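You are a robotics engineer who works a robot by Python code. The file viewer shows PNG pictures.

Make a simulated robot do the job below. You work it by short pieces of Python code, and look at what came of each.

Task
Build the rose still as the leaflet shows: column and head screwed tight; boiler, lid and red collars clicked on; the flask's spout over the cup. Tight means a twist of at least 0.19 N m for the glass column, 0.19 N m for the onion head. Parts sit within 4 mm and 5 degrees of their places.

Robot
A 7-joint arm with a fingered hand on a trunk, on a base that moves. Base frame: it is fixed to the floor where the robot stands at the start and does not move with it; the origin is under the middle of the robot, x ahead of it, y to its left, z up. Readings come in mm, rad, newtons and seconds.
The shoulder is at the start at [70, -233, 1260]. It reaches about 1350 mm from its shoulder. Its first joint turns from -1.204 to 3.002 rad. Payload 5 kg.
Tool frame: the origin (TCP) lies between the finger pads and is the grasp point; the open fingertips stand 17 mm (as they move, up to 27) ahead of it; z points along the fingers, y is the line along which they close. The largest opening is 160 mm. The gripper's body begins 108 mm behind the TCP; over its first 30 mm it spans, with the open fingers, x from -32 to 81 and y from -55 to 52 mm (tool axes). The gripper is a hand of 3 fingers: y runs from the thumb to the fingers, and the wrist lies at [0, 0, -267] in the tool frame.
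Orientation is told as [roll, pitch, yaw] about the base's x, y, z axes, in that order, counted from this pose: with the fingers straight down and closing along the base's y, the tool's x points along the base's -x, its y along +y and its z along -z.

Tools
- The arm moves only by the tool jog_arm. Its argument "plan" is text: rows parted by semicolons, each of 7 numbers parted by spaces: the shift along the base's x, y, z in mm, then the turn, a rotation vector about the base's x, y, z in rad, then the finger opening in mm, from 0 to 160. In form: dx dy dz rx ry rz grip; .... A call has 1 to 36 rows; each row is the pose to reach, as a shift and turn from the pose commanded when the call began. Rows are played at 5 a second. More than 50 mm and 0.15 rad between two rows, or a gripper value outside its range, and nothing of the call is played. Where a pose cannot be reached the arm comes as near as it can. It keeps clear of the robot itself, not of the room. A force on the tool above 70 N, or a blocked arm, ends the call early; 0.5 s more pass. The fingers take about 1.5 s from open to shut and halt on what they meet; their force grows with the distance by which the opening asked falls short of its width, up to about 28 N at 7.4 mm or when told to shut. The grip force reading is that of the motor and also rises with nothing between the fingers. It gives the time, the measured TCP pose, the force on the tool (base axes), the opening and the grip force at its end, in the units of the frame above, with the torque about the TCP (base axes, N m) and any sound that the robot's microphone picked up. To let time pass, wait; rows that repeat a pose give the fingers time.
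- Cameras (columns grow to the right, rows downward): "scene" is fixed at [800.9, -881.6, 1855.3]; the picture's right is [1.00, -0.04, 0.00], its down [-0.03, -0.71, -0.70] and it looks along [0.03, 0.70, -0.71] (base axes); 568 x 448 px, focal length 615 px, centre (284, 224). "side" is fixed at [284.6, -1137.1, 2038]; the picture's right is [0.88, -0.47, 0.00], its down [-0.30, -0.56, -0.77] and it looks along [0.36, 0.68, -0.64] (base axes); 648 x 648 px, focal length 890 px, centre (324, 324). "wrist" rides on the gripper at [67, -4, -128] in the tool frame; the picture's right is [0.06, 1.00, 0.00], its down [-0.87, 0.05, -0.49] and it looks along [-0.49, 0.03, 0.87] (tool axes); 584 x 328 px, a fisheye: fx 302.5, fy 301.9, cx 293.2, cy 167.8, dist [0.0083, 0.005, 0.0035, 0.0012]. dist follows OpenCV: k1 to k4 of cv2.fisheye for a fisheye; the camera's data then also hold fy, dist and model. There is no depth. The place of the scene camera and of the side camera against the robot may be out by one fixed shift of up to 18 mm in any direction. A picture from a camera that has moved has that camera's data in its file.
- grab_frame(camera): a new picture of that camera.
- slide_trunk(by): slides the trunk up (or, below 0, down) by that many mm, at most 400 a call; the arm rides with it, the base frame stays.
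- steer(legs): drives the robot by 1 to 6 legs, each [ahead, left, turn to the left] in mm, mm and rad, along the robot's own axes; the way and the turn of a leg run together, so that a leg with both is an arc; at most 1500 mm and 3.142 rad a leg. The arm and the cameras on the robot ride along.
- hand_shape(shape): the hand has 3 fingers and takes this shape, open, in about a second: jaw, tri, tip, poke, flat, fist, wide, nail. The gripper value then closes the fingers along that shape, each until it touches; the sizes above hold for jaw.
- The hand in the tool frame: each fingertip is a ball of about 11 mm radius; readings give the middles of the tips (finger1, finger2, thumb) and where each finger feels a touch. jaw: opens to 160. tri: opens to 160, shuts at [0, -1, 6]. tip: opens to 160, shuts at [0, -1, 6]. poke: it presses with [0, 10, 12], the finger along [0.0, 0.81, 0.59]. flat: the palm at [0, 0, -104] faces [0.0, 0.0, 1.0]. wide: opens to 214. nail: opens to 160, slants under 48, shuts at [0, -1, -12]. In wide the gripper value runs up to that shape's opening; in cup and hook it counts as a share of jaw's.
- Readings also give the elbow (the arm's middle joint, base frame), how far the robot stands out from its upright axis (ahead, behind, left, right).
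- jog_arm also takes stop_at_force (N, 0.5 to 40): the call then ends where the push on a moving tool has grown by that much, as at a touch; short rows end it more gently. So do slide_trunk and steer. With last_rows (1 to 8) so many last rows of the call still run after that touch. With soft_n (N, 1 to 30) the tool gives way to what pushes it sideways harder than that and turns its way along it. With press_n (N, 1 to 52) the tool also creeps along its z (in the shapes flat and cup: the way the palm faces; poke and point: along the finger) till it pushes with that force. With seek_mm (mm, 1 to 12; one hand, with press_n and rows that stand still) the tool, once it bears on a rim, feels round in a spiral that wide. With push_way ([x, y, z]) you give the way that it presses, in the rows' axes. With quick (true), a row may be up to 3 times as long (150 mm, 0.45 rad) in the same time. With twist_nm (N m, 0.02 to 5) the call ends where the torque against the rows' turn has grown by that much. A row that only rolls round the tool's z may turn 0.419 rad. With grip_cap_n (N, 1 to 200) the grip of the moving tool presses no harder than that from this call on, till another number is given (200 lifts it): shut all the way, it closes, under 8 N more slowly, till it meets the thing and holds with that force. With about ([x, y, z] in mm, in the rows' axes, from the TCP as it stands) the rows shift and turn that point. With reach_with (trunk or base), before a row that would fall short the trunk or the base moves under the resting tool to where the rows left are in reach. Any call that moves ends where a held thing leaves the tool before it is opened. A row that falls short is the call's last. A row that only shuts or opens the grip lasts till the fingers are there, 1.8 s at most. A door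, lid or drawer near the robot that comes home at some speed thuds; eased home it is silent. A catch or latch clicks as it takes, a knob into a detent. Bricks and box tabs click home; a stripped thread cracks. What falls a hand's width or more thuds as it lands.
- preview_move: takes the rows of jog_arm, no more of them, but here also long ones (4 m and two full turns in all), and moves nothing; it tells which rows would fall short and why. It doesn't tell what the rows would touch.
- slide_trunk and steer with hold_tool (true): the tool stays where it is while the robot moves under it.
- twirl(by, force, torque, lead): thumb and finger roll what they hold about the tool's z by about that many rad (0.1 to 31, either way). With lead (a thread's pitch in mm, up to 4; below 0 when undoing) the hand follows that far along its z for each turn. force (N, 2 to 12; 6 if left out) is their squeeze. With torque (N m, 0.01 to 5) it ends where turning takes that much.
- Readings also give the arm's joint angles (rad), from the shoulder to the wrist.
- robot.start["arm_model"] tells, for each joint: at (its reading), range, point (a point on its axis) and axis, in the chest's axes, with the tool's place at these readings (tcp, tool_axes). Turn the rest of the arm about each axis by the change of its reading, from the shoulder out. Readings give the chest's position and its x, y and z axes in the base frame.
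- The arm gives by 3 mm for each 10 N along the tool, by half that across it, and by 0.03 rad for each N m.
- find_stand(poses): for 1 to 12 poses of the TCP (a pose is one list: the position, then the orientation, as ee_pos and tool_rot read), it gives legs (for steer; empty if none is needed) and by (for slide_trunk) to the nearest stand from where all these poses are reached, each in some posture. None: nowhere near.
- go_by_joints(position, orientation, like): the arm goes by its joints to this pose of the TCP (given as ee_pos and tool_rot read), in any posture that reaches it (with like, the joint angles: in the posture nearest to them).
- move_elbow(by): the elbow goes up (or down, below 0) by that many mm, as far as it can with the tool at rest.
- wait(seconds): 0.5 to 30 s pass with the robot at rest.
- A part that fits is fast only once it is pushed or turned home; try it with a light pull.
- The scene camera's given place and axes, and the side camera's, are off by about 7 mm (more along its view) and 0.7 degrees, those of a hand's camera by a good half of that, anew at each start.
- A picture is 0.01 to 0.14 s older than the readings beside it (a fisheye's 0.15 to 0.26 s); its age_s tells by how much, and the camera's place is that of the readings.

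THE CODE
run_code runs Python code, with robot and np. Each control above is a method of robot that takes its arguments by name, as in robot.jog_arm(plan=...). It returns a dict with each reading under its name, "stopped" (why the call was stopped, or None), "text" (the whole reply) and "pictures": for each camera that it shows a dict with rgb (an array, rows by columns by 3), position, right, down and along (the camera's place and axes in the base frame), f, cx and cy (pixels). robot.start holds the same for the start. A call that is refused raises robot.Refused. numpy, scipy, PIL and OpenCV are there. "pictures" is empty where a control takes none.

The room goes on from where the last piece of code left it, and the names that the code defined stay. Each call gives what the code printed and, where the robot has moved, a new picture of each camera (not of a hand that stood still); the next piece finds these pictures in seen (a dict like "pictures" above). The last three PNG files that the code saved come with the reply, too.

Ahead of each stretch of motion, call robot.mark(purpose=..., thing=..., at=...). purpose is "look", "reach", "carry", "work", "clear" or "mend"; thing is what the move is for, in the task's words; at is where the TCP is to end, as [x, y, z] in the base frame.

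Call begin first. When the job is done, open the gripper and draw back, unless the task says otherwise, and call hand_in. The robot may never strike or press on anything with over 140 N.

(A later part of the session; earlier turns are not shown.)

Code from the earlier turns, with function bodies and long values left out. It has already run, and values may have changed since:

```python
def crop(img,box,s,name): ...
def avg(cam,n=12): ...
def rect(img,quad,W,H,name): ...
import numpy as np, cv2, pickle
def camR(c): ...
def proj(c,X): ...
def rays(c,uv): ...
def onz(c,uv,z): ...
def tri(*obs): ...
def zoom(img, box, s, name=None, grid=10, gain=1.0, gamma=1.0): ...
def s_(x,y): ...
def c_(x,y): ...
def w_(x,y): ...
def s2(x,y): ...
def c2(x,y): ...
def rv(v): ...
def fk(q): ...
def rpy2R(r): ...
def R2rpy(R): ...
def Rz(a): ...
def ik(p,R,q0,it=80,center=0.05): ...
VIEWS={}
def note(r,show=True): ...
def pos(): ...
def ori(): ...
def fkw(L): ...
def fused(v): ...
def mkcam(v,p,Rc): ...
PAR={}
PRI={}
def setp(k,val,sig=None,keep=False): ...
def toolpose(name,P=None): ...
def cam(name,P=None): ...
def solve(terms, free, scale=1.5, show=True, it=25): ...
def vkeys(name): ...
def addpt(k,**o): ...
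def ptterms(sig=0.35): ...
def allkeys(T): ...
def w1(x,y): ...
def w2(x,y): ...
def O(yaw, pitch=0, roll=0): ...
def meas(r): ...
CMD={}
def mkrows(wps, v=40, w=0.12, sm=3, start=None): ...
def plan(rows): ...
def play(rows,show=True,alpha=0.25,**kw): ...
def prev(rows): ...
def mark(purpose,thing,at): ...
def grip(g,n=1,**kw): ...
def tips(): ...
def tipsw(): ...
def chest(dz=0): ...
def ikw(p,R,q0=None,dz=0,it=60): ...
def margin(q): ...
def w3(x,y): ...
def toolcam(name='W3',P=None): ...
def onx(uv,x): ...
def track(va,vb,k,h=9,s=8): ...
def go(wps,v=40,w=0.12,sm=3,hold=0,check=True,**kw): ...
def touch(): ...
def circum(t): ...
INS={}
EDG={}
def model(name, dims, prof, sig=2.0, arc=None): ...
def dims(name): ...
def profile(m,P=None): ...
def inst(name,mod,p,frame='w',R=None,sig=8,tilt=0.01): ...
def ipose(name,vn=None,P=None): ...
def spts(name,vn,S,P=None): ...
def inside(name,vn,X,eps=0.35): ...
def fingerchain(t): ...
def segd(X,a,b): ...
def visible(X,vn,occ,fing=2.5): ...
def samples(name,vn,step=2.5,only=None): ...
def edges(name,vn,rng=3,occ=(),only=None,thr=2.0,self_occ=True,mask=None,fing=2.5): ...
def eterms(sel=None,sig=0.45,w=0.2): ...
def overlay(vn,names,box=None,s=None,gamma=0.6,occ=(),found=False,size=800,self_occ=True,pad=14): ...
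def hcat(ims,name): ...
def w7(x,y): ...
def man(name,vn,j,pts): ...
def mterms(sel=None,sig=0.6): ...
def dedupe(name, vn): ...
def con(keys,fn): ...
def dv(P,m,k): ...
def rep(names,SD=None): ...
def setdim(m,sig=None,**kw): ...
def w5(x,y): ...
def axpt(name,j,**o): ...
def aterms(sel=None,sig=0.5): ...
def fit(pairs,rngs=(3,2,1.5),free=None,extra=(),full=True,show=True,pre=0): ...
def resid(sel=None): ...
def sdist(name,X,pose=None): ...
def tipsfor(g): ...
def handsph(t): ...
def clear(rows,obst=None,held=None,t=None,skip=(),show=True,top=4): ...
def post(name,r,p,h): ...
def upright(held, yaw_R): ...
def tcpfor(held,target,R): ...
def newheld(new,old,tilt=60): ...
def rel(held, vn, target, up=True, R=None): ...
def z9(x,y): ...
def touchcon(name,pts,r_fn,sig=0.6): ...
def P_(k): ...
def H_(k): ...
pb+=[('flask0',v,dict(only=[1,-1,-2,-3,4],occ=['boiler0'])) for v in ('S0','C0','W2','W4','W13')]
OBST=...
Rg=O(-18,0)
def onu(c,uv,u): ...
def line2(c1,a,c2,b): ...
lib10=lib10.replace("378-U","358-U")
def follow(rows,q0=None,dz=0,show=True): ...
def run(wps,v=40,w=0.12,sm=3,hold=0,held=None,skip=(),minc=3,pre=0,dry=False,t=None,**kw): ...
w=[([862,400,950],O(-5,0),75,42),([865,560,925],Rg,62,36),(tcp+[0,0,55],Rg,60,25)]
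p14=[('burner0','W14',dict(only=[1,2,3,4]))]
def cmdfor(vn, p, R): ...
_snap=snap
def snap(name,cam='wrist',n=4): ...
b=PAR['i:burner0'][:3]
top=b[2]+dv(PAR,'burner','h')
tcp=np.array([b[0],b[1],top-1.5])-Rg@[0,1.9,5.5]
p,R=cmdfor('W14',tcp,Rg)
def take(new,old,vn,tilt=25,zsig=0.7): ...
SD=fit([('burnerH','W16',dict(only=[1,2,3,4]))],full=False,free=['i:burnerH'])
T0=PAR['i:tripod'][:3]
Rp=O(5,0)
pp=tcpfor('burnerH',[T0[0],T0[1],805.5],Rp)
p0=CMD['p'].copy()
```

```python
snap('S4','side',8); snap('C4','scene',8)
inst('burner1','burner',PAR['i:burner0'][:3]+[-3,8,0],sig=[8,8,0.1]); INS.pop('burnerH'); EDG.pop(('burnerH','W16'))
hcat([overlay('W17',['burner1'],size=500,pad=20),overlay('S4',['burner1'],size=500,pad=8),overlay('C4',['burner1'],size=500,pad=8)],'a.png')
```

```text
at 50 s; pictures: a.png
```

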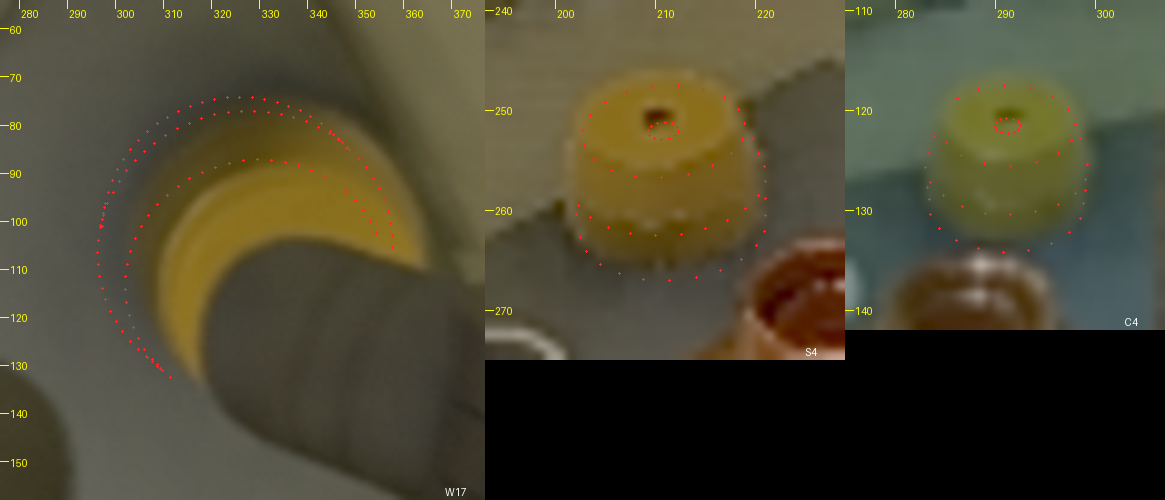

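```python
PAR['i:burner1'][:2]=[887.5,596]; PRI['i:burner1'][0][:2]=[887.5,596]
o=dict(only=[1,2,3,4]); p1=[('burner1',v,o) for v in ('S4','C4')]
SD=fit(p1,full=False,free=['i:burner1']); rep(['burner1'],SD); OBST.append('burner1')
b=PAR['i:burner1'][:3]; Rg=O(-18,0,0); Rg=Rg@rv([-0.027,0,0]); print((Rg@np.array([[0,31,6.05],[0,-31,4.3]]).T).T)
tcp=b+[0,0,12.7]-Rg@[0,1.7,5.2]
mark('mend','burner',tcp)
run([(tcp+[0,0,75],Rg,66,14),(tcp+[0,0,50],Rg,66,14)],hold=4); snap('W18')
SD=fit([('burner1','W18',o)]+p1,rngs=(4,3,1.5)); rep(['burner1'],SD); print(PAR['v:W18'],PAR['hand'])
hcat([overlay('W18',['burner1'],size=500,pad=20)],'a.png')
```

```text
rms 0.66 n 100 it 1
burner1 [887.6 596.8 759.6   0.   -0. ] [0.5 0.6 0.1 0.  0. ] {'rb': 23.0, 'r': 24.0, 'h1': 14.3, 'rt': 20.0, 'h': 28.8, 'rh': 3.7}
[[  9.6  29.6  -5.2]
 [ -9.5 -29.4  -5.1]]
clear: [('burner1', (30.7, 'thc', 6)), ('wallL', (31.7, 'f1a', 10)), ('floor', (50.3, 'thc', 10)), ('o_coil', (50.7, 'tha', 6))]
joint margin (0.23, 2, 10) err 0.0 q [ 1.4 -0.2 -1.9  0.8 -1.2  0.   1.7] shelf (90, 0)
t 52.4 pos [886.4, 595.2, 827.0] rot [0.027, 0.003, -0.316] F [0.6, 0.4, 0.2] T [0.01, -0.03, -0.02] w 64.8 gf 0.0  
    mean force: [0.1, 0.11, -0.2] | joints allow a turn about the tool's z of: [1.396, -5.236]
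    meas-cmd [-0.7  0.1 -0.5] [ 1.  3. -2.] q [1.422, -0.178, -1.998, 0.899, -1.134, 0.117, 1.808] elbow uvz [ 797.  -83. 1353.]
rms 0.87 n 6071 it 3
burner1 [887.9 596.8 759.6   0.    0. ] [0.7 0.7 0.1 0.  0. ] {'rb': 23.3, 'r': 23.9, 'h1': 14.0, 'rt': 20.0, 'h': 28.6, 'rh': 3.8}
[-0.4 -0.1 -0.5 -0.5 -0.3  0. ] [-1.2 -3.7  8.2 -0.5 -7.5 -2.2]
at 52 s; pictures: scene, wrist, side, a.png
```

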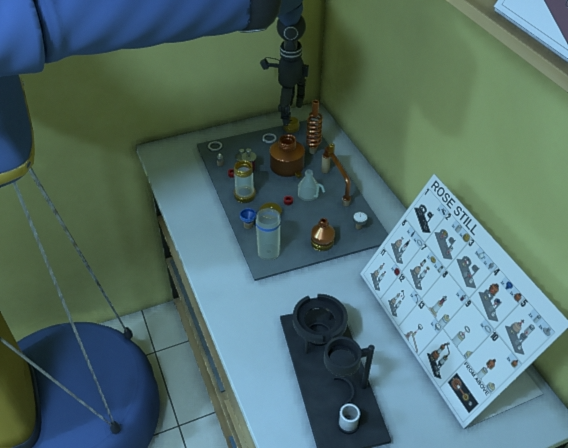

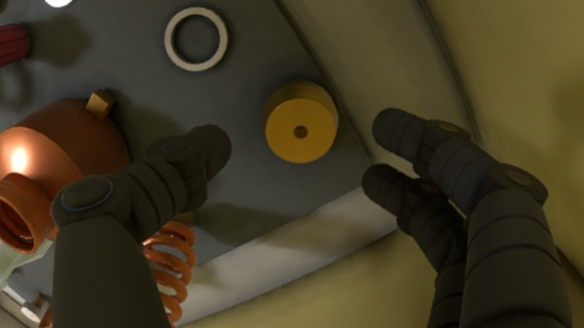

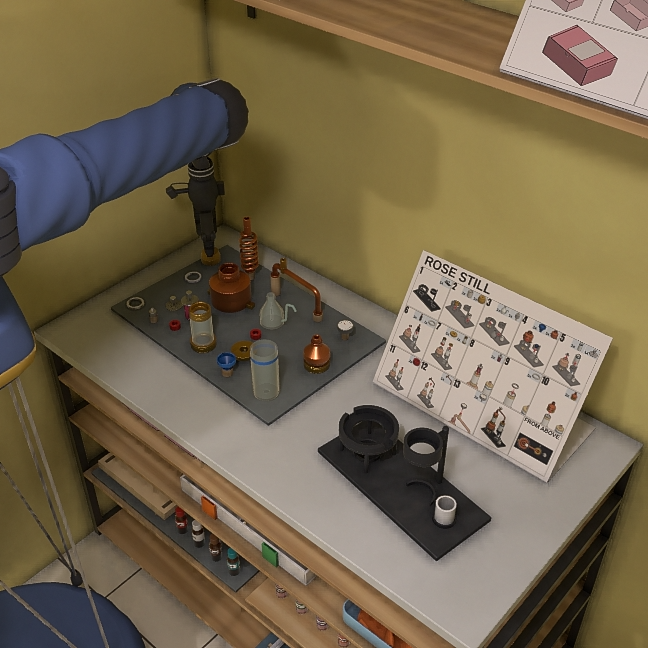

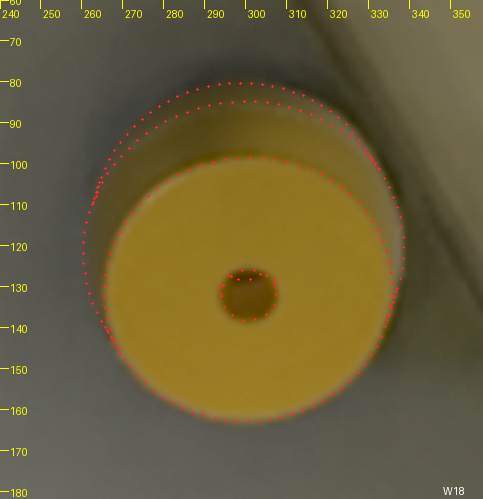

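```python
b=PAR['i:burner1'][:3]; tcp=b+[0,0,12.7]-Rg@[0,1.7,5.2]
p,R=cmdfor('W18',tcp,Rg)
run([(p+[0,0,9],R,62,16)],skip=['burner1'],sm=2)
r=play([(p+[0,0,z],R,62) for z in (6.5,4,2,0,-2,-4,-6)],stop_at_force=2.5); print(tipsw(),meas(r)[0])
```

```text
clear: [('floor', (10.7, 'thc', 3)), ('o_ring2', (27.2, 'thc', 3)), ('wallL', (31.7, 'f1a', 0)), ('o_coil', (45.1, 'palm', 3))]
joint margin (0.21, 2, 2) err 0.0 q [ 1.3 -0.2 -1.9  0.8 -1.2 -0.   1.6] shelf (143, 0)
t 53.5 pos [887.9, 595.7, 787.8] rot [0.029, 0.003, -0.316] F [0.4, -0.1, 0.2] T [-0.01, 0.02, 0.03] w 63.5 gf 0.1  
    joints allow a turn about the tool's z of: [1.571, -5.061]
    meas-cmd [-0.6  0.9  0. ] [ 3.  4. -4.] q [1.384, -0.204, -2.047, 0.834, -1.089, 0.136, 1.791] elbow uvz [ 791.  -69. 1330.]
t 55.1 pos [888.3, 594.6, 780.6] rot [0.027, 0.003, -0.316] F [-0.1, 0.1, -0.3] T [0.01, 0.02, 0.0] w 63.2 gf 0.0 STOP: stopped in row 6: the force on the tool changed by as much as was asked; the commanded pose now lies on the row's line, as far along as the tool got
    joints allow a turn about the tool's z of: [2.094, -5.061] | stopped in row 6: the force on the tool changed by as much as was asked; the commanded pose now lies on the row's line, as far along as the tool got
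    meas-cmd [-0.2 -0.2  7.8] [ 1.  5. -4.] q [1.372, -0.211, -2.051, 0.813, -1.086, 0.138, 1.778] elbow uvz [ 786.  -67. 1323.]
[[887.5 639.  776.1]
 [915.7 630.  774. ]
 [875.  553.2 775.3]] [888.3 594.6 780.6]
at 55 s; pictures: scene, wrist, side
```

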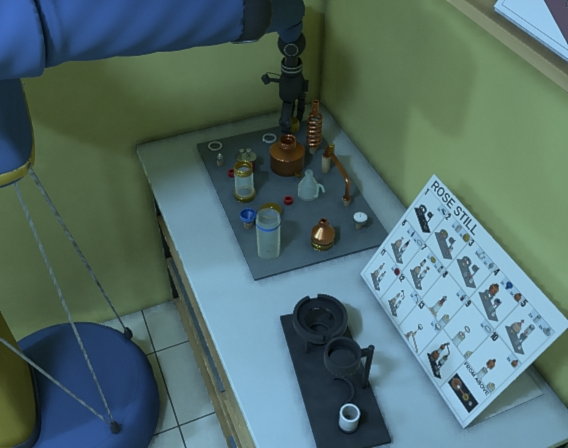

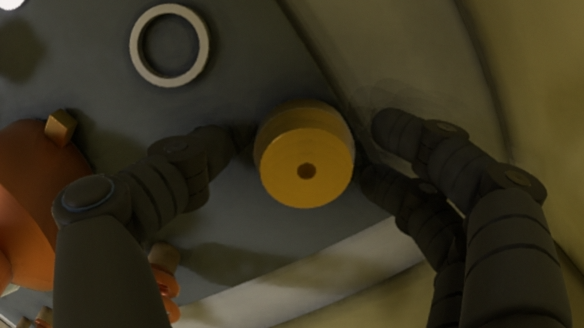

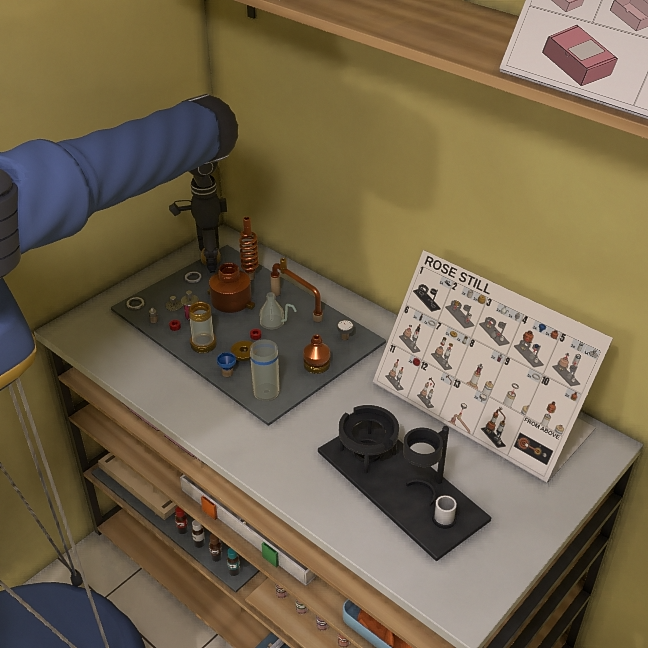

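```python
snap('W19')
con(['zmat'],lambda P:(P['zmat'][0]-763.3)/0.35); PRI['i:burner1'][1][2]=5; con(['i:burner1','zmat'],lambda P:(P['i:burner1'][2]-P['zmat'][0])/0.2)
for k in PRI:
    if k.startswith('i:') and INS.get(k[2:],{}).get('frame')=='w': PRI[k][0][2]+=3.5
SD=fit([('burner1','W19',o)],rngs=(4,3,1.5)); rep(['burner1','tripod'],SD); print(PAR['v:W19'],PAR['hand'],PAR['zmat'],PAR['zplate'])
r=play([(CMD['p']+[0,0,0.6],CMD['R'],0)]*3,grip_cap_n=14); snap('W20')
take('burnerH','burner1','W20')
SD=fit([('burnerH','W20',o)],rngs=(5,3,1.5),full=False,free=['i:burnerH']); rep(['burnerH'],SD)
p0=CMD['p'].copy()
mark('carry','burner',[909.8,-143.7,842])
run([(p0+[0,0,25],None,None,10)],hold=3,held='burnerH',minc=-5); snap('W21')
newheld('burnerH2','burnerH'); SD=fit([('burnerH2','W21',o)],rngs=(4,3,1.5),full=False,free=['i:burnerH2']); rep(['burnerH2'],SD)
hcat([overlay('W20',['burnerH'],size=500,pad=20),overlay('W21',['burnerH2'],size=500,pad=20)],'a.png')
```

```text
rms 0.86 n 6281 it 3
burner1 [888.6 596.8 763.1   0.    0. ] [0.6 0.5 0.4 0.  0. ] {'rb': 23.6, 'r': 23.9, 'h1': 13.8, 'rt': 19.9, 'h': 28.2, 'rh': 3.9}
tripod [ 909.7 -141.   834.8   -0.    -0. ] [0.4 0.5 0.6 0.  0. ] {'r': 56.6, 'ri': 48.3, 'rl': 31.8, 'h': 18.4, 'd': 12.9}
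[-0.4 -0.1 -0.7 -0.4 -0.3  0. ] [-2.  -3.7  5.2 -0.5 -7.5 -2. ] [763.1] [763.8]
t 57.3 pos [888.2, 594.6, 780.8] rot [0.027, 0.003, -0.316] F [-0.2, 0.1, 0.4] T [-0.01, -0.01, -0.04] w 39.0 gf 9.1  
    mean force: [-0.36, -0.01, -0.19] | touch: [[10.0, 23.1, 5.9], [-10.8, 23.6, 6.6], [-1.2, -21.7, 4.3]] | joints allow a turn about the tool's z of: [2.094, -5.061]
    meas-cmd [-0.1  0.  -0.4] [0. 0. 0.] q [1.372, -0.209, -2.049, 0.815, -1.086, 0.136, 1.778] elbow uvz [ 789.  -67. 1324.]
rms 0.68 n 187 it 3
burnerH [ 0.   1.3 15.9  4.3 -1. ] [0.1 0.1 0.2 6.1 4.4] {'rb': 23.6, 'r': 23.9, 'h1': 13.8, 'rt': 19.9, 'h': 28.2, 'rh': 3.9}
clear: [('floor', (4.0, 'thc', 0)), ('floor*', (5.3, 'held', 0)), ('o_ring2', (28.9, 'thc', 0)), ('wallL', (36.4, 'f1a', 0))]
joint margin (0.21, 2, 0) err 0.0 q [ 1.3 -0.2 -1.9  0.8 -1.2  0.   1.7] shelf (156, 7)
t 59.0 pos [888.9, 595.4, 804.0] rot [0.027, 0.003, -0.316] F [0.6, 0.5, -0.7] T [0.0, 0.03, -0.01] w 39.3 gf 14.3  
    mean force: [-0.33, -0.3, -0.81] | touch: [[10.8, 23.0, 6.3], [-10.7, 23.2, 5.7], [-0.3, -22.0, 4.9]] | joints allow a turn about the tool's z of: [1.571, -5.236]
    meas-cmd [ 0.6  0.8 -2.2] [ 0. -0.  0.] q [1.401, -0.19, -2.025, 0.86, -1.108, 0.127, 1.794] elbow uvz [ 794.  -76. 1339.]
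rms 0.57 n 176 it 3
burnerH2 [ 0.4  1.6 15.5 15.  17.7] [0.2 0.2 0.2 6.7 4.5] {'rb': 23.6, 'r': 23.9, 'h1': 13.8, 'rt': 19.9, 'h': 28.2, 'rh': 3.9}
at 59 s; pictures: scene, wrist, side, a.png
```

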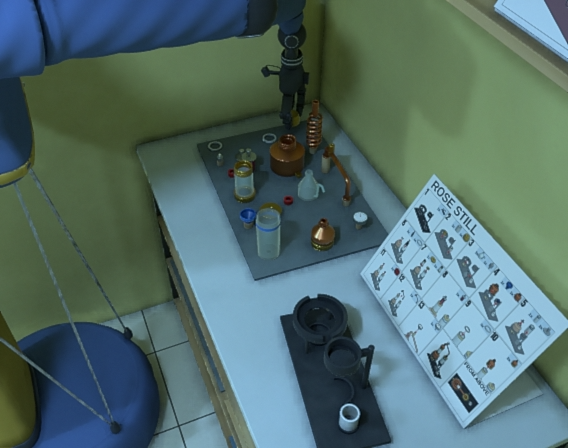

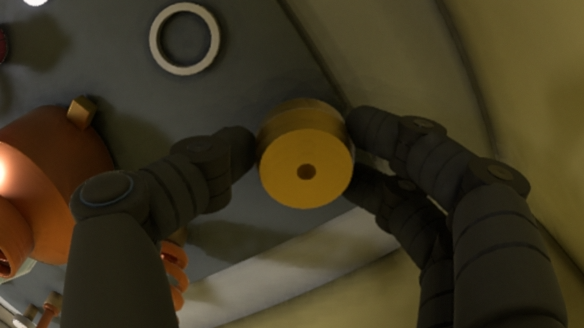

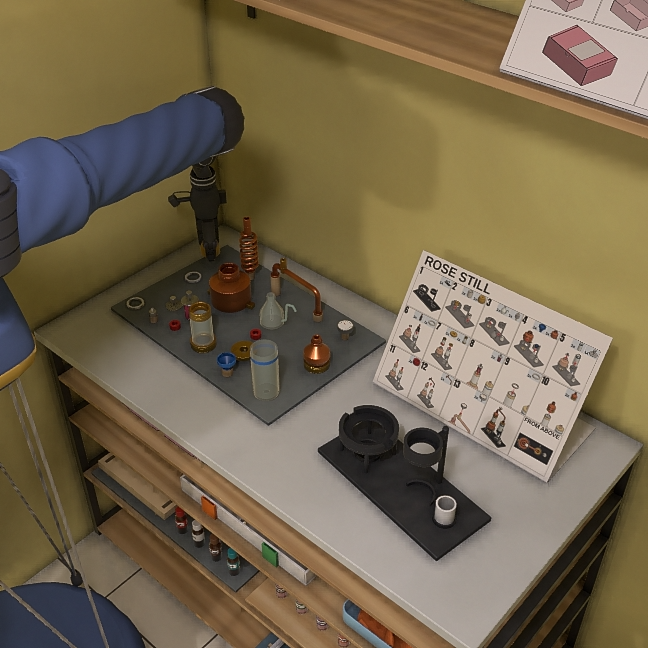

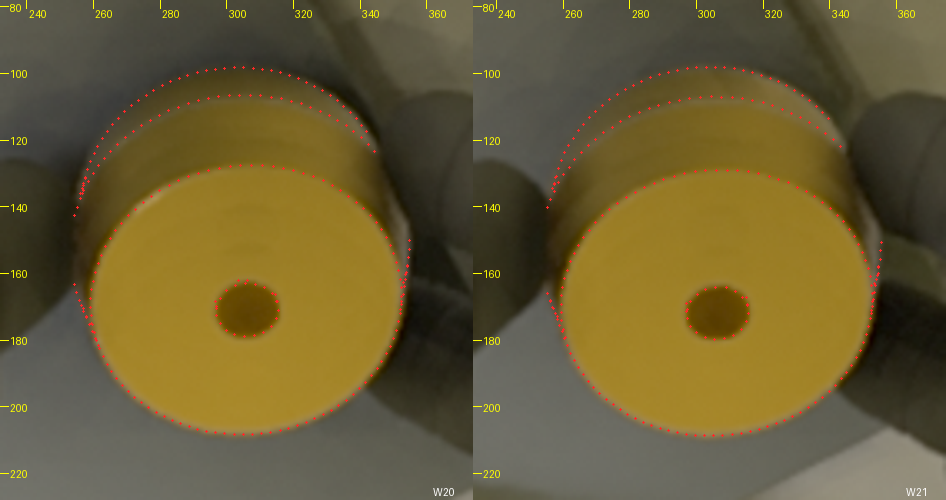

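```python
lib10=lib10.replace("S[:,3]-760","S[:,3]-763"); open('lib10.py','w').write(lib10); _o=list(OBST); exec(lib10); OBST[:]=_o
for o_ in OBST:
    if o_.startswith('o_') or o_ in('post','cup'): PAR['i:'+o_][2]+=3.5
T0=PAR['i:tripod'][:3]; Rp=upright('burnerH2',O(5,0)); pp=tcpfor('burnerH2',[T0[0],T0[1],825],Rp); print(pp)
clear([(pp,Rp,0)],held='burnerH2')
run([([868,580,895],None,None,30),([850,420,930],O(-8,0),None,42),([880,60,935],Rp,None,45),(pp+[0,15,75],Rp,None,42),(pp+[0,0,22],Rp,None,18)],hold=3,held='burnerH2')
snap('W22'); print(tips())
newheld('burnerH3','burnerH2'); SD=fit([('burnerH3','W22',o)],rngs=(4,3,1.5),full=False,free=['i:burnerH3']); rep(['burnerH3'],SD)
hcat([overlay('W22',['burnerH3','tripod','burnring'],size=1000,pad=10,gamma=0.5)],'a.png')
```

```text
[ 909.9 -142.9  840.5]
clear: [('tripod', (-0.9, 'f2c', 0)), ('tripod*', (8.8, 'held', 0)), ('holder', (23.9, 'tha', 0)), ('floor', (59.8, 'f2c', 0))]
clear: [('tripod', (15.8, 'f2c', 24)), ('floor', (25.5, 'f2c', 0)), ('tripod*', (26.4, 'held', 24)), ('holder', (26.8, 'tha', 27))]
joint margin (0.23, 2, 0) err 0.0 q [ 1.4  1.2 -1.8  1.9 -1.1 -0.2  0.9] shelf (48, 7)
t 65.3 pos [911.0, -142.9, 860.5] rot [0.019, -0.018, 0.085] F [-0.5, 0.4, -1.1] T [0.01, -0.02, -0.01] w 39.1 gf 14.0  
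    mean force: [0.12, -0.06, -0.79] | touch: [[10.1, 21.9, 6.2], [-10.8, 23.2, 5.5], [-2.5, -22.4, 4.0]] | joints allow a turn about the tool's z of: [1.92, -4.014]
    meas-cmd [ 1.1 -0.  -2. ] [-0.  0. -2.] q [1.625, 1.129, -2.152, 1.925, -1.033, -0.168, 1.012] elbow uvz [ 526. -707. 1434.]
[[ 15.2  28.8   6.2]
 [-14.2  29.9   7.5]
 [  0.  -30.7   5. ]]
rms 0.75 n 178 it 3
burnerH3 [-0.3  1.1 15.5 -2.3 10.9] [0.2 0.2 0.2 6.8 4.7] {'rb': 23.6, 'r': 23.9, 'h1': 13.8, 'rt': 19.9, 'h': 28.2, 'rh': 3.9}
at 65 s; pictures: scene, wrist, side, a.png
```

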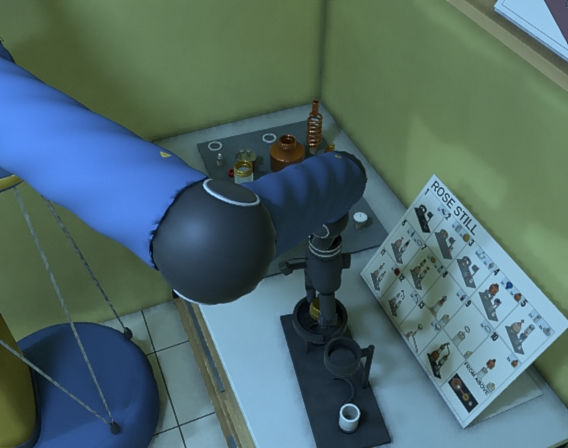

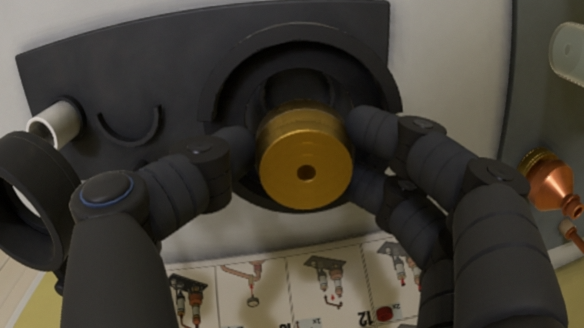

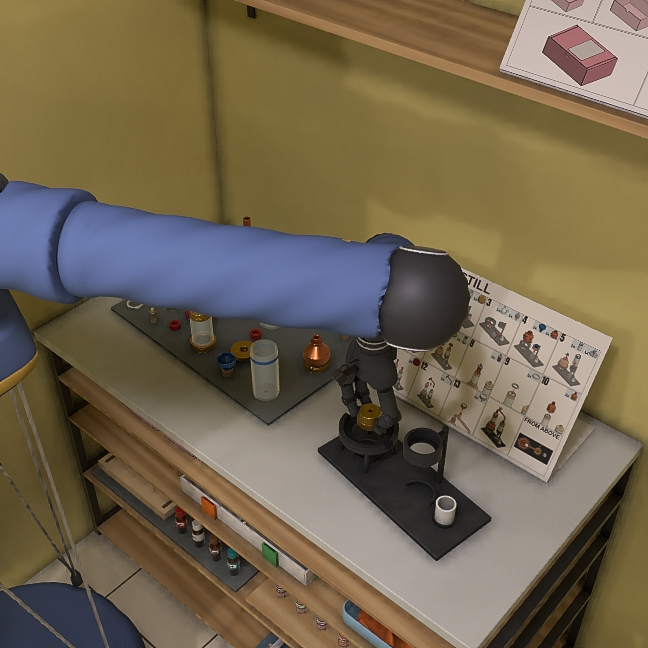

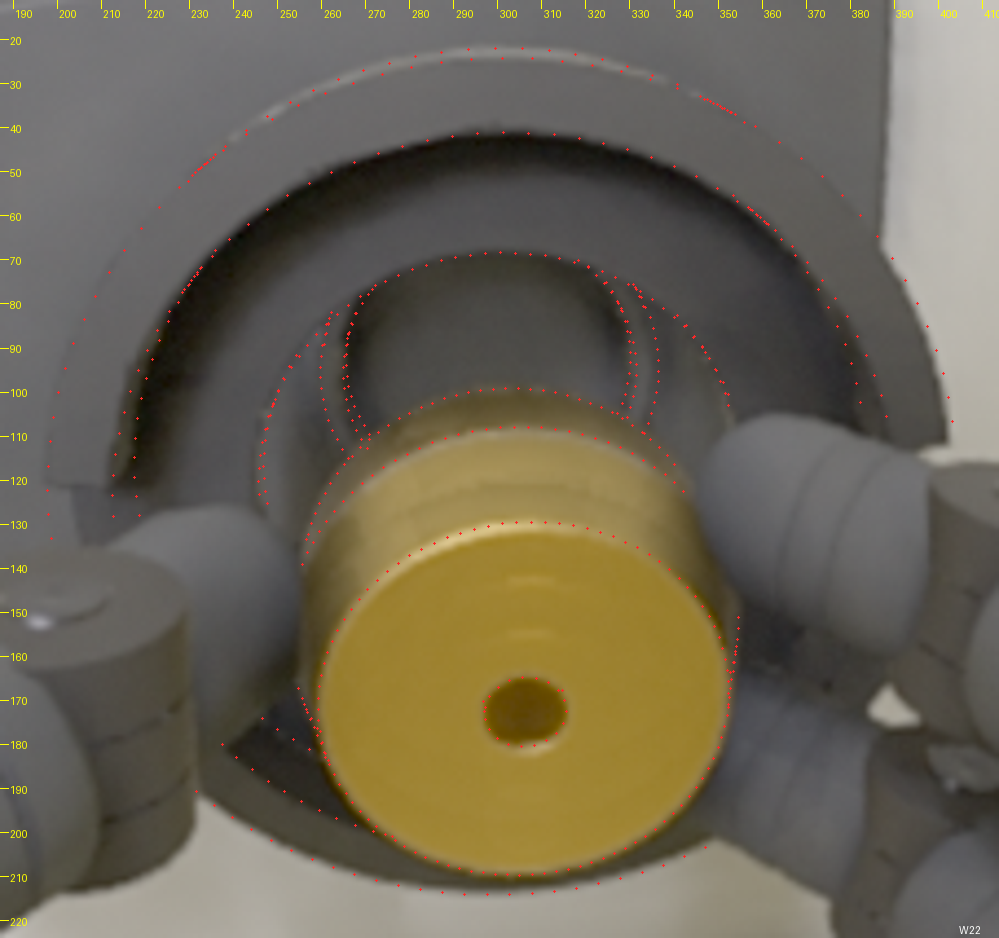

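```python
touchcon('burnerH2',[[10.4,22.8,6.1],[-10.75,23.3,5.9],[-1.2,-22.0,4.4]],lambda P,z:dv(P,'burner','r')-0.7,0.4)
p22=[('tripod','W22',dict(occ=['burnerH3'],thr=1.2,only=[2,3,5])),('burnring','W22',dict(occ=['burnerH3','tripod'],thr=1.2)),('cring','W22',dict(thr=1.2)),('holder','W22',dict(thr=1.2)),('burnerH3','W22',o)]
SD=fit(p22,rngs=(2.5,1.5)); rep(['burnerH3','tripod','burnring'],SD); print(PAR['v:W22'],PAR['hand'],PAR['zmat'],PAR['zplate'])
p,R=ipose('burnerH3','W22'); print(p,R[:,2]*57.3,PAR['i:tripod'][:3]-p)
T0=PAR['i:tripod'][:3]; tp,tR=toolpose('W22'); Rn=upright('burnerH3',tR); pn=tcpfor('burnerH3',[T0[0],T0[1],826.5],Rn); p,R=cmdfor('W22',pn,Rn); print(pn,p-CMD['p'])
r=go([(p,R,None,6)],sm=2,hold=3,check=False,stop_at_force=3); snap('W23')
newheld('burnerH4','burnerH3')
p23=[(a.replace('H3','H4'),'W23',{k:([x.replace('H3','H4') for x in v] if k=='occ' else v) for k,v in kw.items()}) for a,_,kw in p22]
SD=fit(p23,rngs=(4,2.5,1.5)); rep(['burnerH4','tripod'],SD); print(PAR['v:W23'],PAR['hand'])
p,R=ipose('burnerH4','W23'); print(p,R[:,2]*57.3,PAR['i:tripod'][:3]-p)
hcat([overlay('W23',['burnerH4','tripod','burnring'],size=900,pad=10,gamma=0.5)],'a.png')
```

```text
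rms 0.86 n 7283 it 3
burnerH3 [-0.6  1.2 15.9 -2.3  8.6] [0.4 0.2 0.5 6.8 5.4] {'rb': 23.7, 'r': 23.9, 'h1': 13.7, 'rt': 20.0, 'h': 28.0, 'rh': 4.0}
tripod [ 909.7 -141.   834.5   -0.     0. ] [0.4 0.4 0.6 0.  0. ] {'r': 56.6, 'ri': 48.3, 'rl': 31.8, 'h': 18.4, 'd': 13.1}
burnring [ 909.7 -141.   763.5    0.    -0. ] [0.4 0.4 0.6 0.  0. ] {'r': 27.8, 'ri': 24.3, 'h': 7.1}
[ 0.1  0.5 -0.1  1.4 -1.3  0.3] [-2.1 -3.8  5.7 -0.9 -7.9 -1.8] [762.9] [763.5]
[ 911.8 -140.5  844.8] [-0.9  0.6 57.3] [ -2.1  -0.5 -10.4]
[ 909.2 -142.8  842.4] [ -1.8  -0.7 -18.3]
t 67.1 pos [908.1, -143.5, 842.7] rot [0.04, -0.008, 0.087] F [0.5, 0.6, -1.1] T [-0.03, -0.02, 0.02] w 39.1 gf 13.9  
    mean force: [-0.28, -0.06, -0.75] | touch: [[9.9, 21.7, 5.9], [-10.4, 23.1, 5.7], [-1.8, -21.5, 4.9]] | joints allow a turn about the tool's z of: [2.094, -4.014]
    meas-cmd [ 0.   0.  -1.5] [ 9. -4.  0.] q [1.592, 1.131, -2.15, 1.904, -0.997, -0.157, 0.986] elbow uvz [ 522. -707. 1428.]
rms 0.85 n 7845 it 3
burnerH4 [-0.3  1.3 15.6  3.8 13.4] [0.4 0.3 0.5 7.2 5.8] {'rb': 23.7, 'r': 23.9, 'h1': 13.6, 'rt': 20.0, 'h': 28.0, 'rh': 4.0}
tripod [ 909.8 -141.1  834.4   -0.     0. ] [0.4 0.4 0.6 0.  0. ] {'r': 56.6, 'ri': 48.3, 'rl': 31.9, 'h': 18.5, 'd': 13.2}
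[-0.2  0.3 -0.2  0.7 -0.7  0.2] [-2.  -3.8  5.7 -1.  -8.  -1.8]
[ 908.6 -141.2  827.4] [ 0.2 -0.7 57.3] [1.2 0.2 7. ]
at 67 s; pictures: scene, wrist, side, a.png
```

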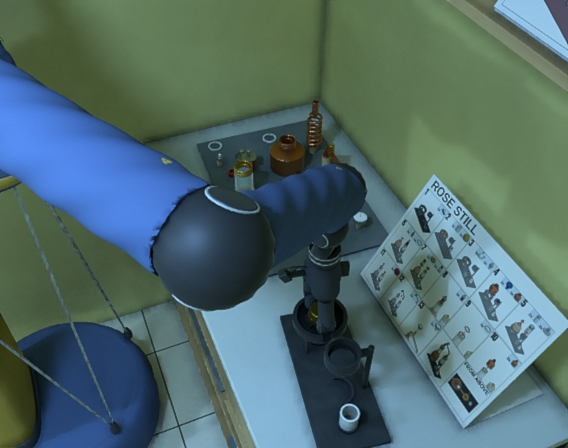

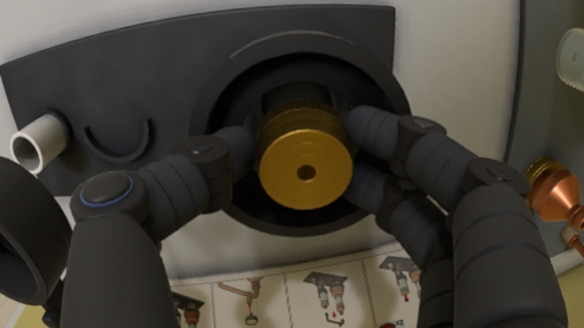

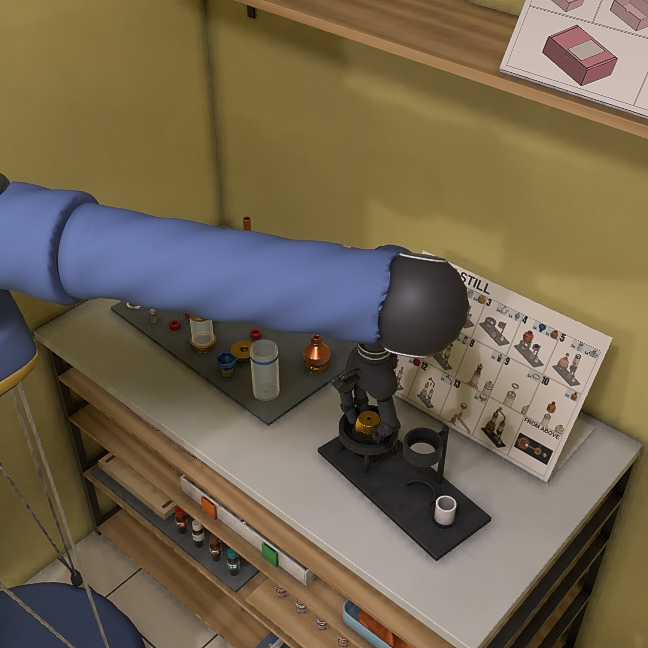

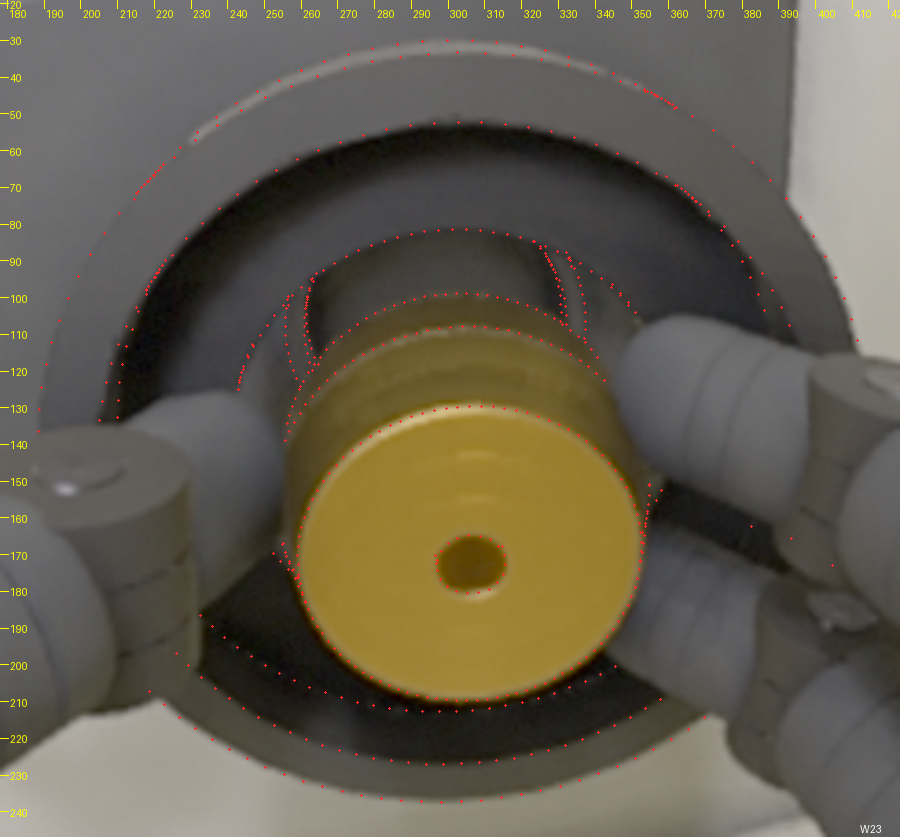

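```python
mark('carry','burner',pos()+[1.1,0.2,0])
p0=CMD['p']+[1.1,0.2,0]
r=play([(p0,CMD['R'],0)]*5,grip_cap_n=4); snap('W24'); print(tips())
newheld('burnerH5','burnerH4')
p24=[(a.replace('H3','H5'),'W24',{k:([x.replace('H3','H5') for x in v] if k=='occ' else v) for k,v in kw.items()}) for a,_,kw in p22]
SD=fit(p24,rngs=(4,2.5,1.5),full=False,free=['i:burnerH5','v:W24']); rep(['burnerH5'],SD); print(PAR['v:W24'])
p,R=ipose('burnerH5','W24'); print(p,R[:,2]*57.3,PAR['i:tripod'][:3]-p)
```

```text
t 68.3 pos [909.4, -142.5, 843.2] rot [0.04, -0.008, 0.087] F [0.2, 0.1, -0.8] T [-0.02, -0.04, 0.03] w 39.6 gf 4.2  
    mean force: [0.04, -0.22, -0.82] | touch: [[10.7, 23.0, 5.9], [-10.6, 23.3, 6.7], [-2.5, -22.3, 5.4]] | joints allow a turn about the tool's z of: [2.094, -4.014]
    meas-cmd [ 0.2  0.8 -1. ] [ 9. -4.  0.] q [1.592, 1.129, -2.149, 1.902, -0.997, -0.155, 0.986] elbow uvz [ 527. -711. 1430.]
[[ 15.2  30.2   6.3]
 [-14.4  30.9   6.2]
 [ -0.4 -32.5   5.2]]
rms 0.82 n 579 it 3
burnerH5 [-0.5  1.5 15.9 -2.4 -6.7] [0.2 0.2 0.2 6.8 5. ] {'rb': 23.7, 'r': 23.9, 'h1': 13.6, 'rt': 20.0, 'h': 28.0, 'rh': 4.0}
[-0.7  0.3  0.4  0.8 -1.1 -0. ]
[ 910.2 -140.6  827.3] [-1.  -0.8 57.3] [-0.4 -0.5  7.1]
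at 68 s; pictures: scene, wrist, side
```

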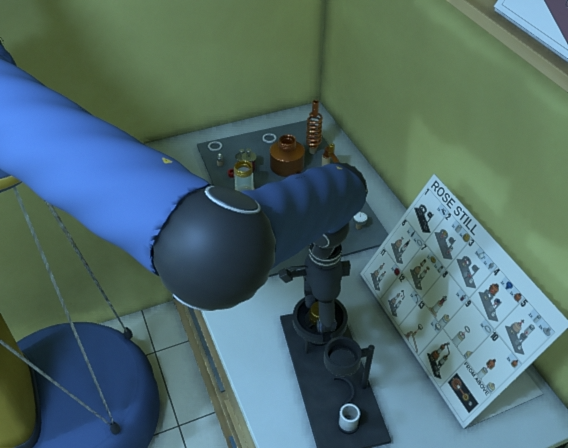

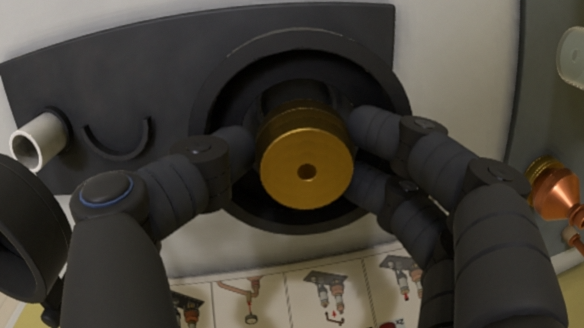

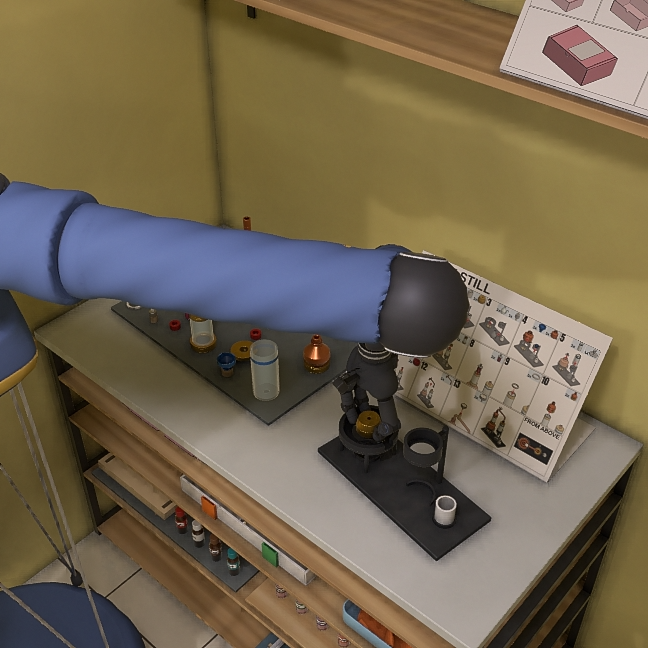

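```python
mark('clear','burner',pos())
r=grip(49,3); snap('W25'); snap('S5','side',8); snap('C5','scene',8)
inst('burner','burner',PAR['i:burnring'][:3],tilt=100)
hcat([overlay('W25',['burner'],size=600,pad=40,gamma=0.5,occ=['tripod']),overlay('S5',['burner'],size=600,pad=25,gamma=0.5,occ=['tripod']),overlay('C5',['burner'],size=600,pad=25,gamma=0.5,occ=['tripod'])],'a.png')
```

```text
t 69.7 pos [909.4, -142.5, 843.4] rot [0.04, -0.008, 0.087] F [-0.1, 0.3, -0.1] T [-0.02, 0.0, 0.0] w 48.2 gf 0.0  
    mean force: [0.35, -0.07, -0.32] | joints allow a turn about the tool's z of: [2.094, -4.014]
    meas-cmd [ 0.2  0.8 -0.8] [ 9. -4.  0.] q [1.592, 1.129, -2.149, 1.902, -0.997, -0.155, 0.986] elbow uvz [ 527. -711. 1430.]
at 70 s; pictures: scene, wrist, side, a.png
```

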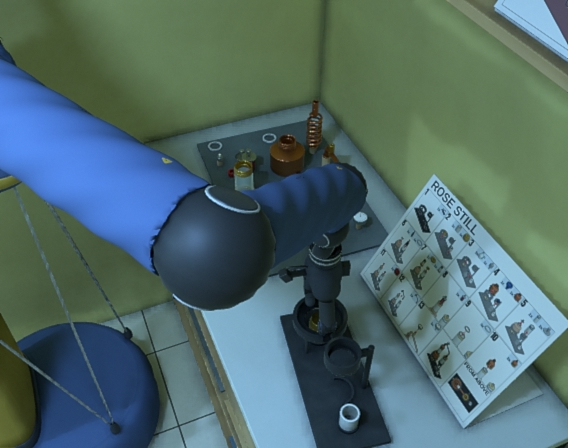

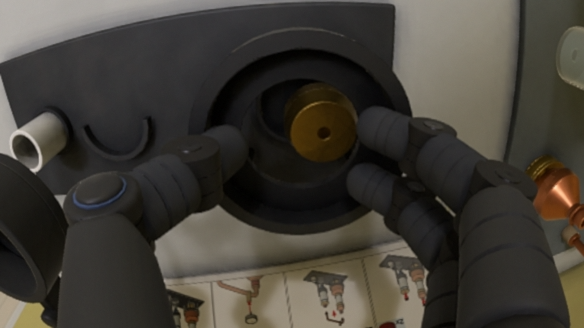

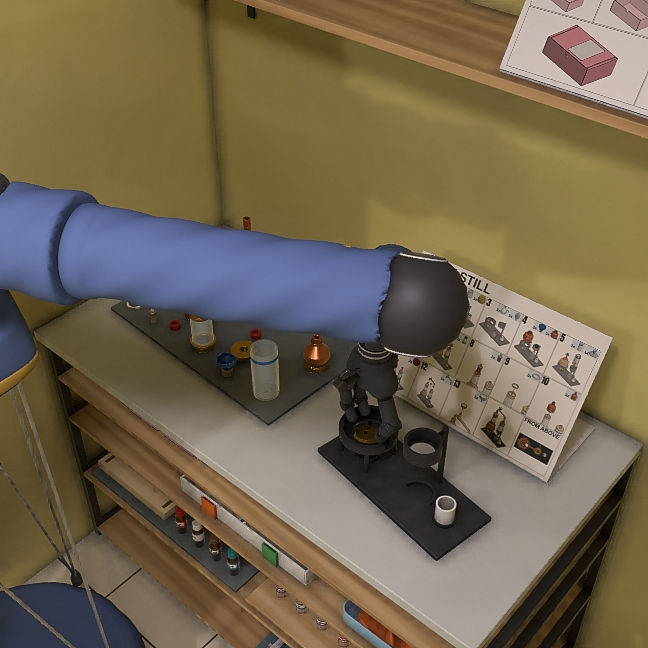

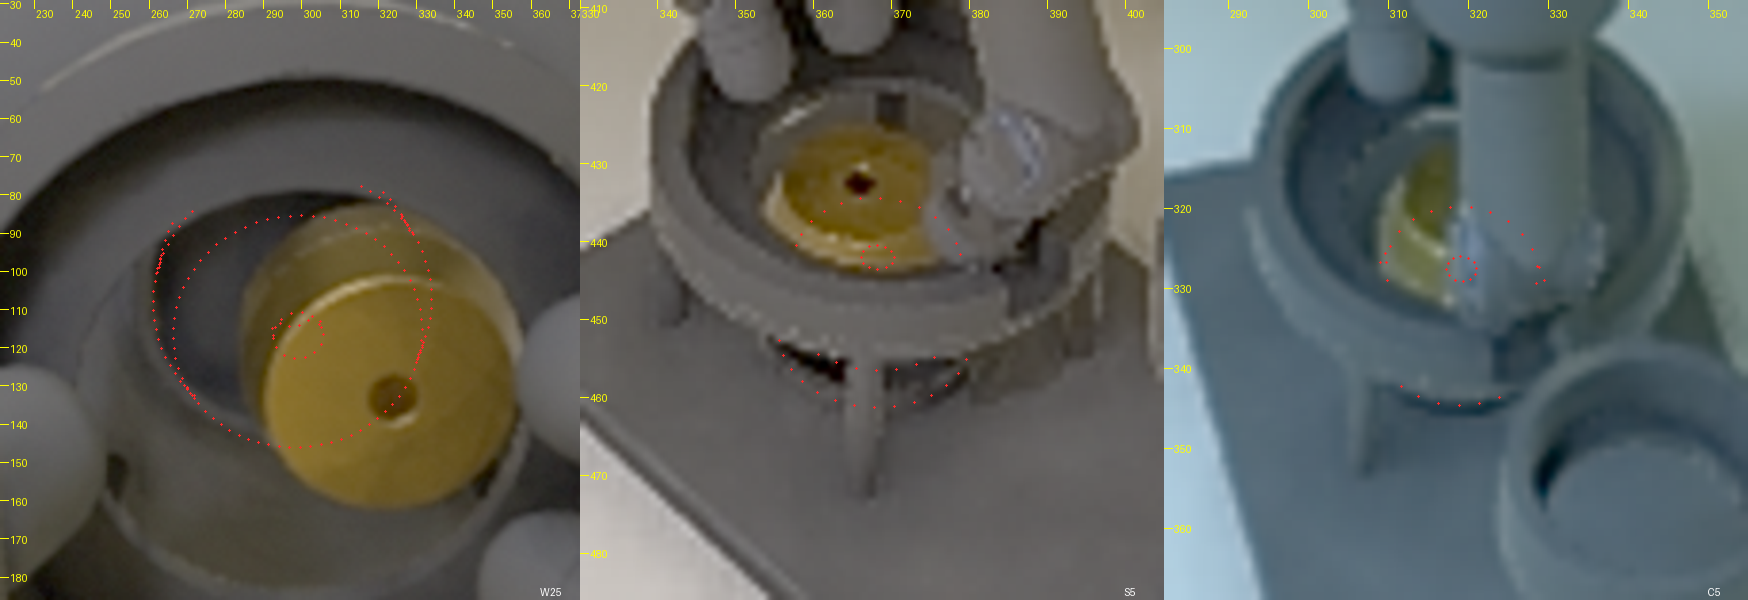

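```python
inst('burner2','burner',PAR['i:burnring'][:3]+[4,16,7],tilt=40); INS.pop('burner')
def z25(x,y): return (221+x/3.82,29+y/3.82)
axpt('burner2',3,W25=z25(393,397),S5=(330+(860-580)/7.8,409+182/7.8))
p25=[('tripod','W25',dict(thr=1.2,only=[2,3])),('cring','W25',dict(thr=1.2)),('holder','W25',dict(thr=1.2))]
fit(p25,rngs=(2,1.5),full=False,free=['v:W25'])
SD=fit([('burner2','W25',dict(only=[1,2,3,4],occ=['tripod']))],pre=1,rngs=(4,3,1.5),full=False,free=['i:burner2']); rep(['burner2'],SD); print(PAR['i:burner2'][:3]-PAR['i:burnring'][:3])
hcat([overlay('W25',['burner2'],size=500,pad=20,gamma=0.5,occ=['tripod'])],'a.png')
tc=toolcam()
for nm,ff,tt in [('W7 27',[(1438,503),(1200,362)],[(348,565),(632,447)]),('W12 106',[(1620,562),(1437,405)],[(196,598),(405,438)])]:
    print(nm,VIEWS[nm.split()[0]]['tips'][[0,2]].ravel(),'f',onx(w7(*ff[0]),27),onx(w7(*ff[1]),25.5),'t',onx(w7(*tt[0]),16),onx(w7(*tt[1]),13))
print('160: f',onx(w3(1333,462),27),onx(w3(1252,346),25.5),'t',onx(w3(210,487),16),onx(w3(255,360),13))
T0=PAR['i:tripod'][:3]; zp=PAR['zplate'][0]
for uv in [(270.5,244),(340.5,242),(276,274),(335.5,272)]: print(Rz(-np.radians(11))@(onz(cam('W8'),uv,zp)-T0))
d=PAR['i:holder'][:3]-T0; print(np.degrees(np.arctan2(d[1],d[0])),np.linalg.norm(d[:2])); d=PAR['i:cupring'][:3]-T0; print(np.degrees(np.arctan2(d[1],d[0])),np.linalg.norm(d[:2]))
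```

```text
rms 0.73 n 307 it 2
rms 1.07 n 135 it 3
burner2 [ 914.6 -125.5  772.3   -5.   -17.1] [0.3 0.2 0.6 8.2 7.9] {'rb': 23.7, 'r': 23.9, 'h1': 13.6, 'rt': 20.0, 'h': 28.0, 'rh': 4.0}
[ 4.8 15.6  8.9]
W7 27 [ 15.4  18.2   5.2   0.7 -25.2   4. ] f [ 27.   53.5 -50. ] [ 25.5  38.8 -10.3] t [ 16.  -57.9 -55.7] [ 13.  -35.9 -21.4]
W12 106 [ 15.   65.4   6.5  -0.2 -66.6   4.1] f [ 27.   73.8 -60.3] [ 25.5  75.2 -16.6] t [ 16.  -72.6 -63.9] [ 13.  -68.4 -21.7]
160: f [ 27.   71.5 -59. ] [ 25.5  87.8 -17.3] t [ 16.  -67.2 -60.6] [ 13.  -85.6 -21. ]
[ 36.3 -37.3 -71. ]
[-35.7 -38.4 -71. ]
[ 37.2  36.9 -71. ]
[-36.   34.4 -71. ]
-78.92350009344057 139.57060541669898
-78.96401985302687 207.04868414287517
at 70 s; pictures: a.png
```

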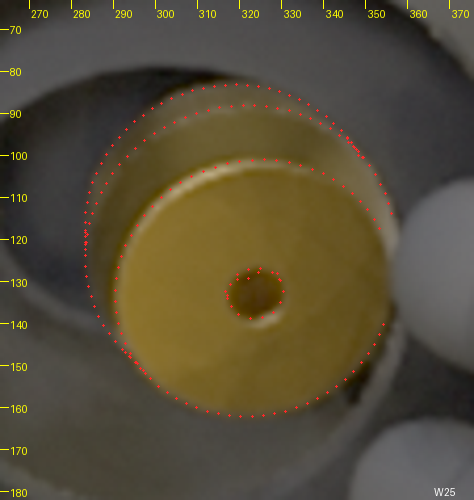

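```python
lib12=r'''
def fingerchain(t):
    L=[]
    for i,tp in enumerate(t):
        s=1 if i<2 else -1; y=abs(tp[1]) if tp[1]*s>0 else 0; x=tp[0]
        if i<2:
            k=[11,18,42,65,90]; pip=np.interp(y,k,[50,54,67,74,72]); zp=np.interp(y,k,[-48,-50,-56,-60,-59]); dip=np.interp(y,k,[33,39,61,75,88]); zd=np.interp(y,k,[-9,-10,-12,-16.5,-17])
        else:
            k=[11,25,44,67,92]; pip=np.interp(y,k,[52,58,64,72.5,67]); zp=np.interp(y,k,[-52,-56,-62,-64,-61]); dip=np.interp(y,k,[23,36,54,68.5,86]); zd=np.interp(y,k,[-20,-21,-22,-22,-21])
        x0=[15,-15,0][i]; b=np.array([x0,s*38,-112]); a=np.array([(x0*2+x)/3,s*pip,zp]); d=np.array([(x0+2*x)/3,s*dip,zd])
        L+=[(b,a,14.5 if i<2 else 19),(a,d,13 if i<2 else 15),(d,tp,11.5)]
    return L
AX=Rz(np.radians(101.05))[:,0]; BX=Rz(np.radians(11.05))[:,0]
def sp(a,b,z): T0=PAR['i:tripod']; return np.array([T0[0],T0[1],z])+a*AX+b*BX
def ab(p): d=np.array(p)[...,:3]-PAR['i:tripod'][:3]; return np.stack([d@AX,d@BX,np.array(p)[...,2]],-1)
'''
open('lib12.py','w').write(lib12); exec(lib12)
LEGS=[]
for i,(a,b) in enumerate([(36.5,36.5),(36.5,-37),(-37,36.5),(-37,-37)]): post('leg%d'%i,3.7,sp(a,b,763.5),53); LEGS.append('leg%d'%i)
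OBST+=LEGS+['burnring']; setdim('burnring',h=8,sig=0.3)
Rb=O(11.05,0,-47); print(Rb[:,2]@AX,Rb[:,2][2]); tm=np.array([0,65.4,6.3]); g=106
def fp(a,b,z=784.5): return sp(a+31.4,b,z)-Rb@tm
T106=VIEWS['W12']['tips']
for a,b in ((30,9),(14.4,8.2),(7,3.6),(-0.5,-1)): clear([(fp(a,b),Rb,g)],t=T106)
p0=CMD['p'].copy()
w=[(p0+[0,0,22],None,50,16),(p0+[0,0,60]+AX*25,O(9,0,-15),85,25),(fp(62,9,835),Rb,g,25),(fp(48,9,790),Rb,g,20),(fp(27,9),Rb,g,12)]
rows=run(w,hold=3,dry=True); print(prev(rows))
```

```text
-0.7313537016191703 -0.6819983600624985
clear: [('floor', (10.4, 'f1c', 0)), ('leg0', (13.5, 'f2c', 0)), ('tripod', (20.0, 'f1c', 0)), ('leg1', (25.0, 'f1c', 0))]
clear: [('leg0', (1.7, 'f2c', 0)), ('floor', (10.4, 'f1c', 0)), ('burnring', (11.5, 'f1c', 0)), ('tripod', (12.6, 'f1b', 0))]
clear: [('leg0', (3.3, 'f2c', 0)), ('burnring', (6.8, 'f1c', 0)), ('tripod', (8.0, 'f1b', 0)), ('floor', (10.4, 'f1c', 0))]
clear: [('tripod', (2.8, 'f2b', 0)), ('burnring', (3.7, 'f1c', 0)), ('leg1', (6.0, 'f1c', 0)), ('leg0', (7.4, 'f2c', 0))]
clear: [('tripod', (0.2, 'f1c', 0)), ('leg0', (9.9, 'f2c', 17)), ('floor', (11.7, 'f1c', 14)), ('leg1', (20.1, 'f1c', 0))]
joint margin (0.01, 5, 17) err 0.0 q [ 1.6  0.4 -2.5  1.7 -1.5 -0.2  1.5] shelf (80, 10)
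18 rows
every row is in reach
fingertips at the last pose, as now bent (base frame): [[897.0, -105.0, 806.0], [926.0, -99.0, 806.0], [921.0, -149.0, 858.0]]
at 70 s; pictures: scene, wrist, side
```

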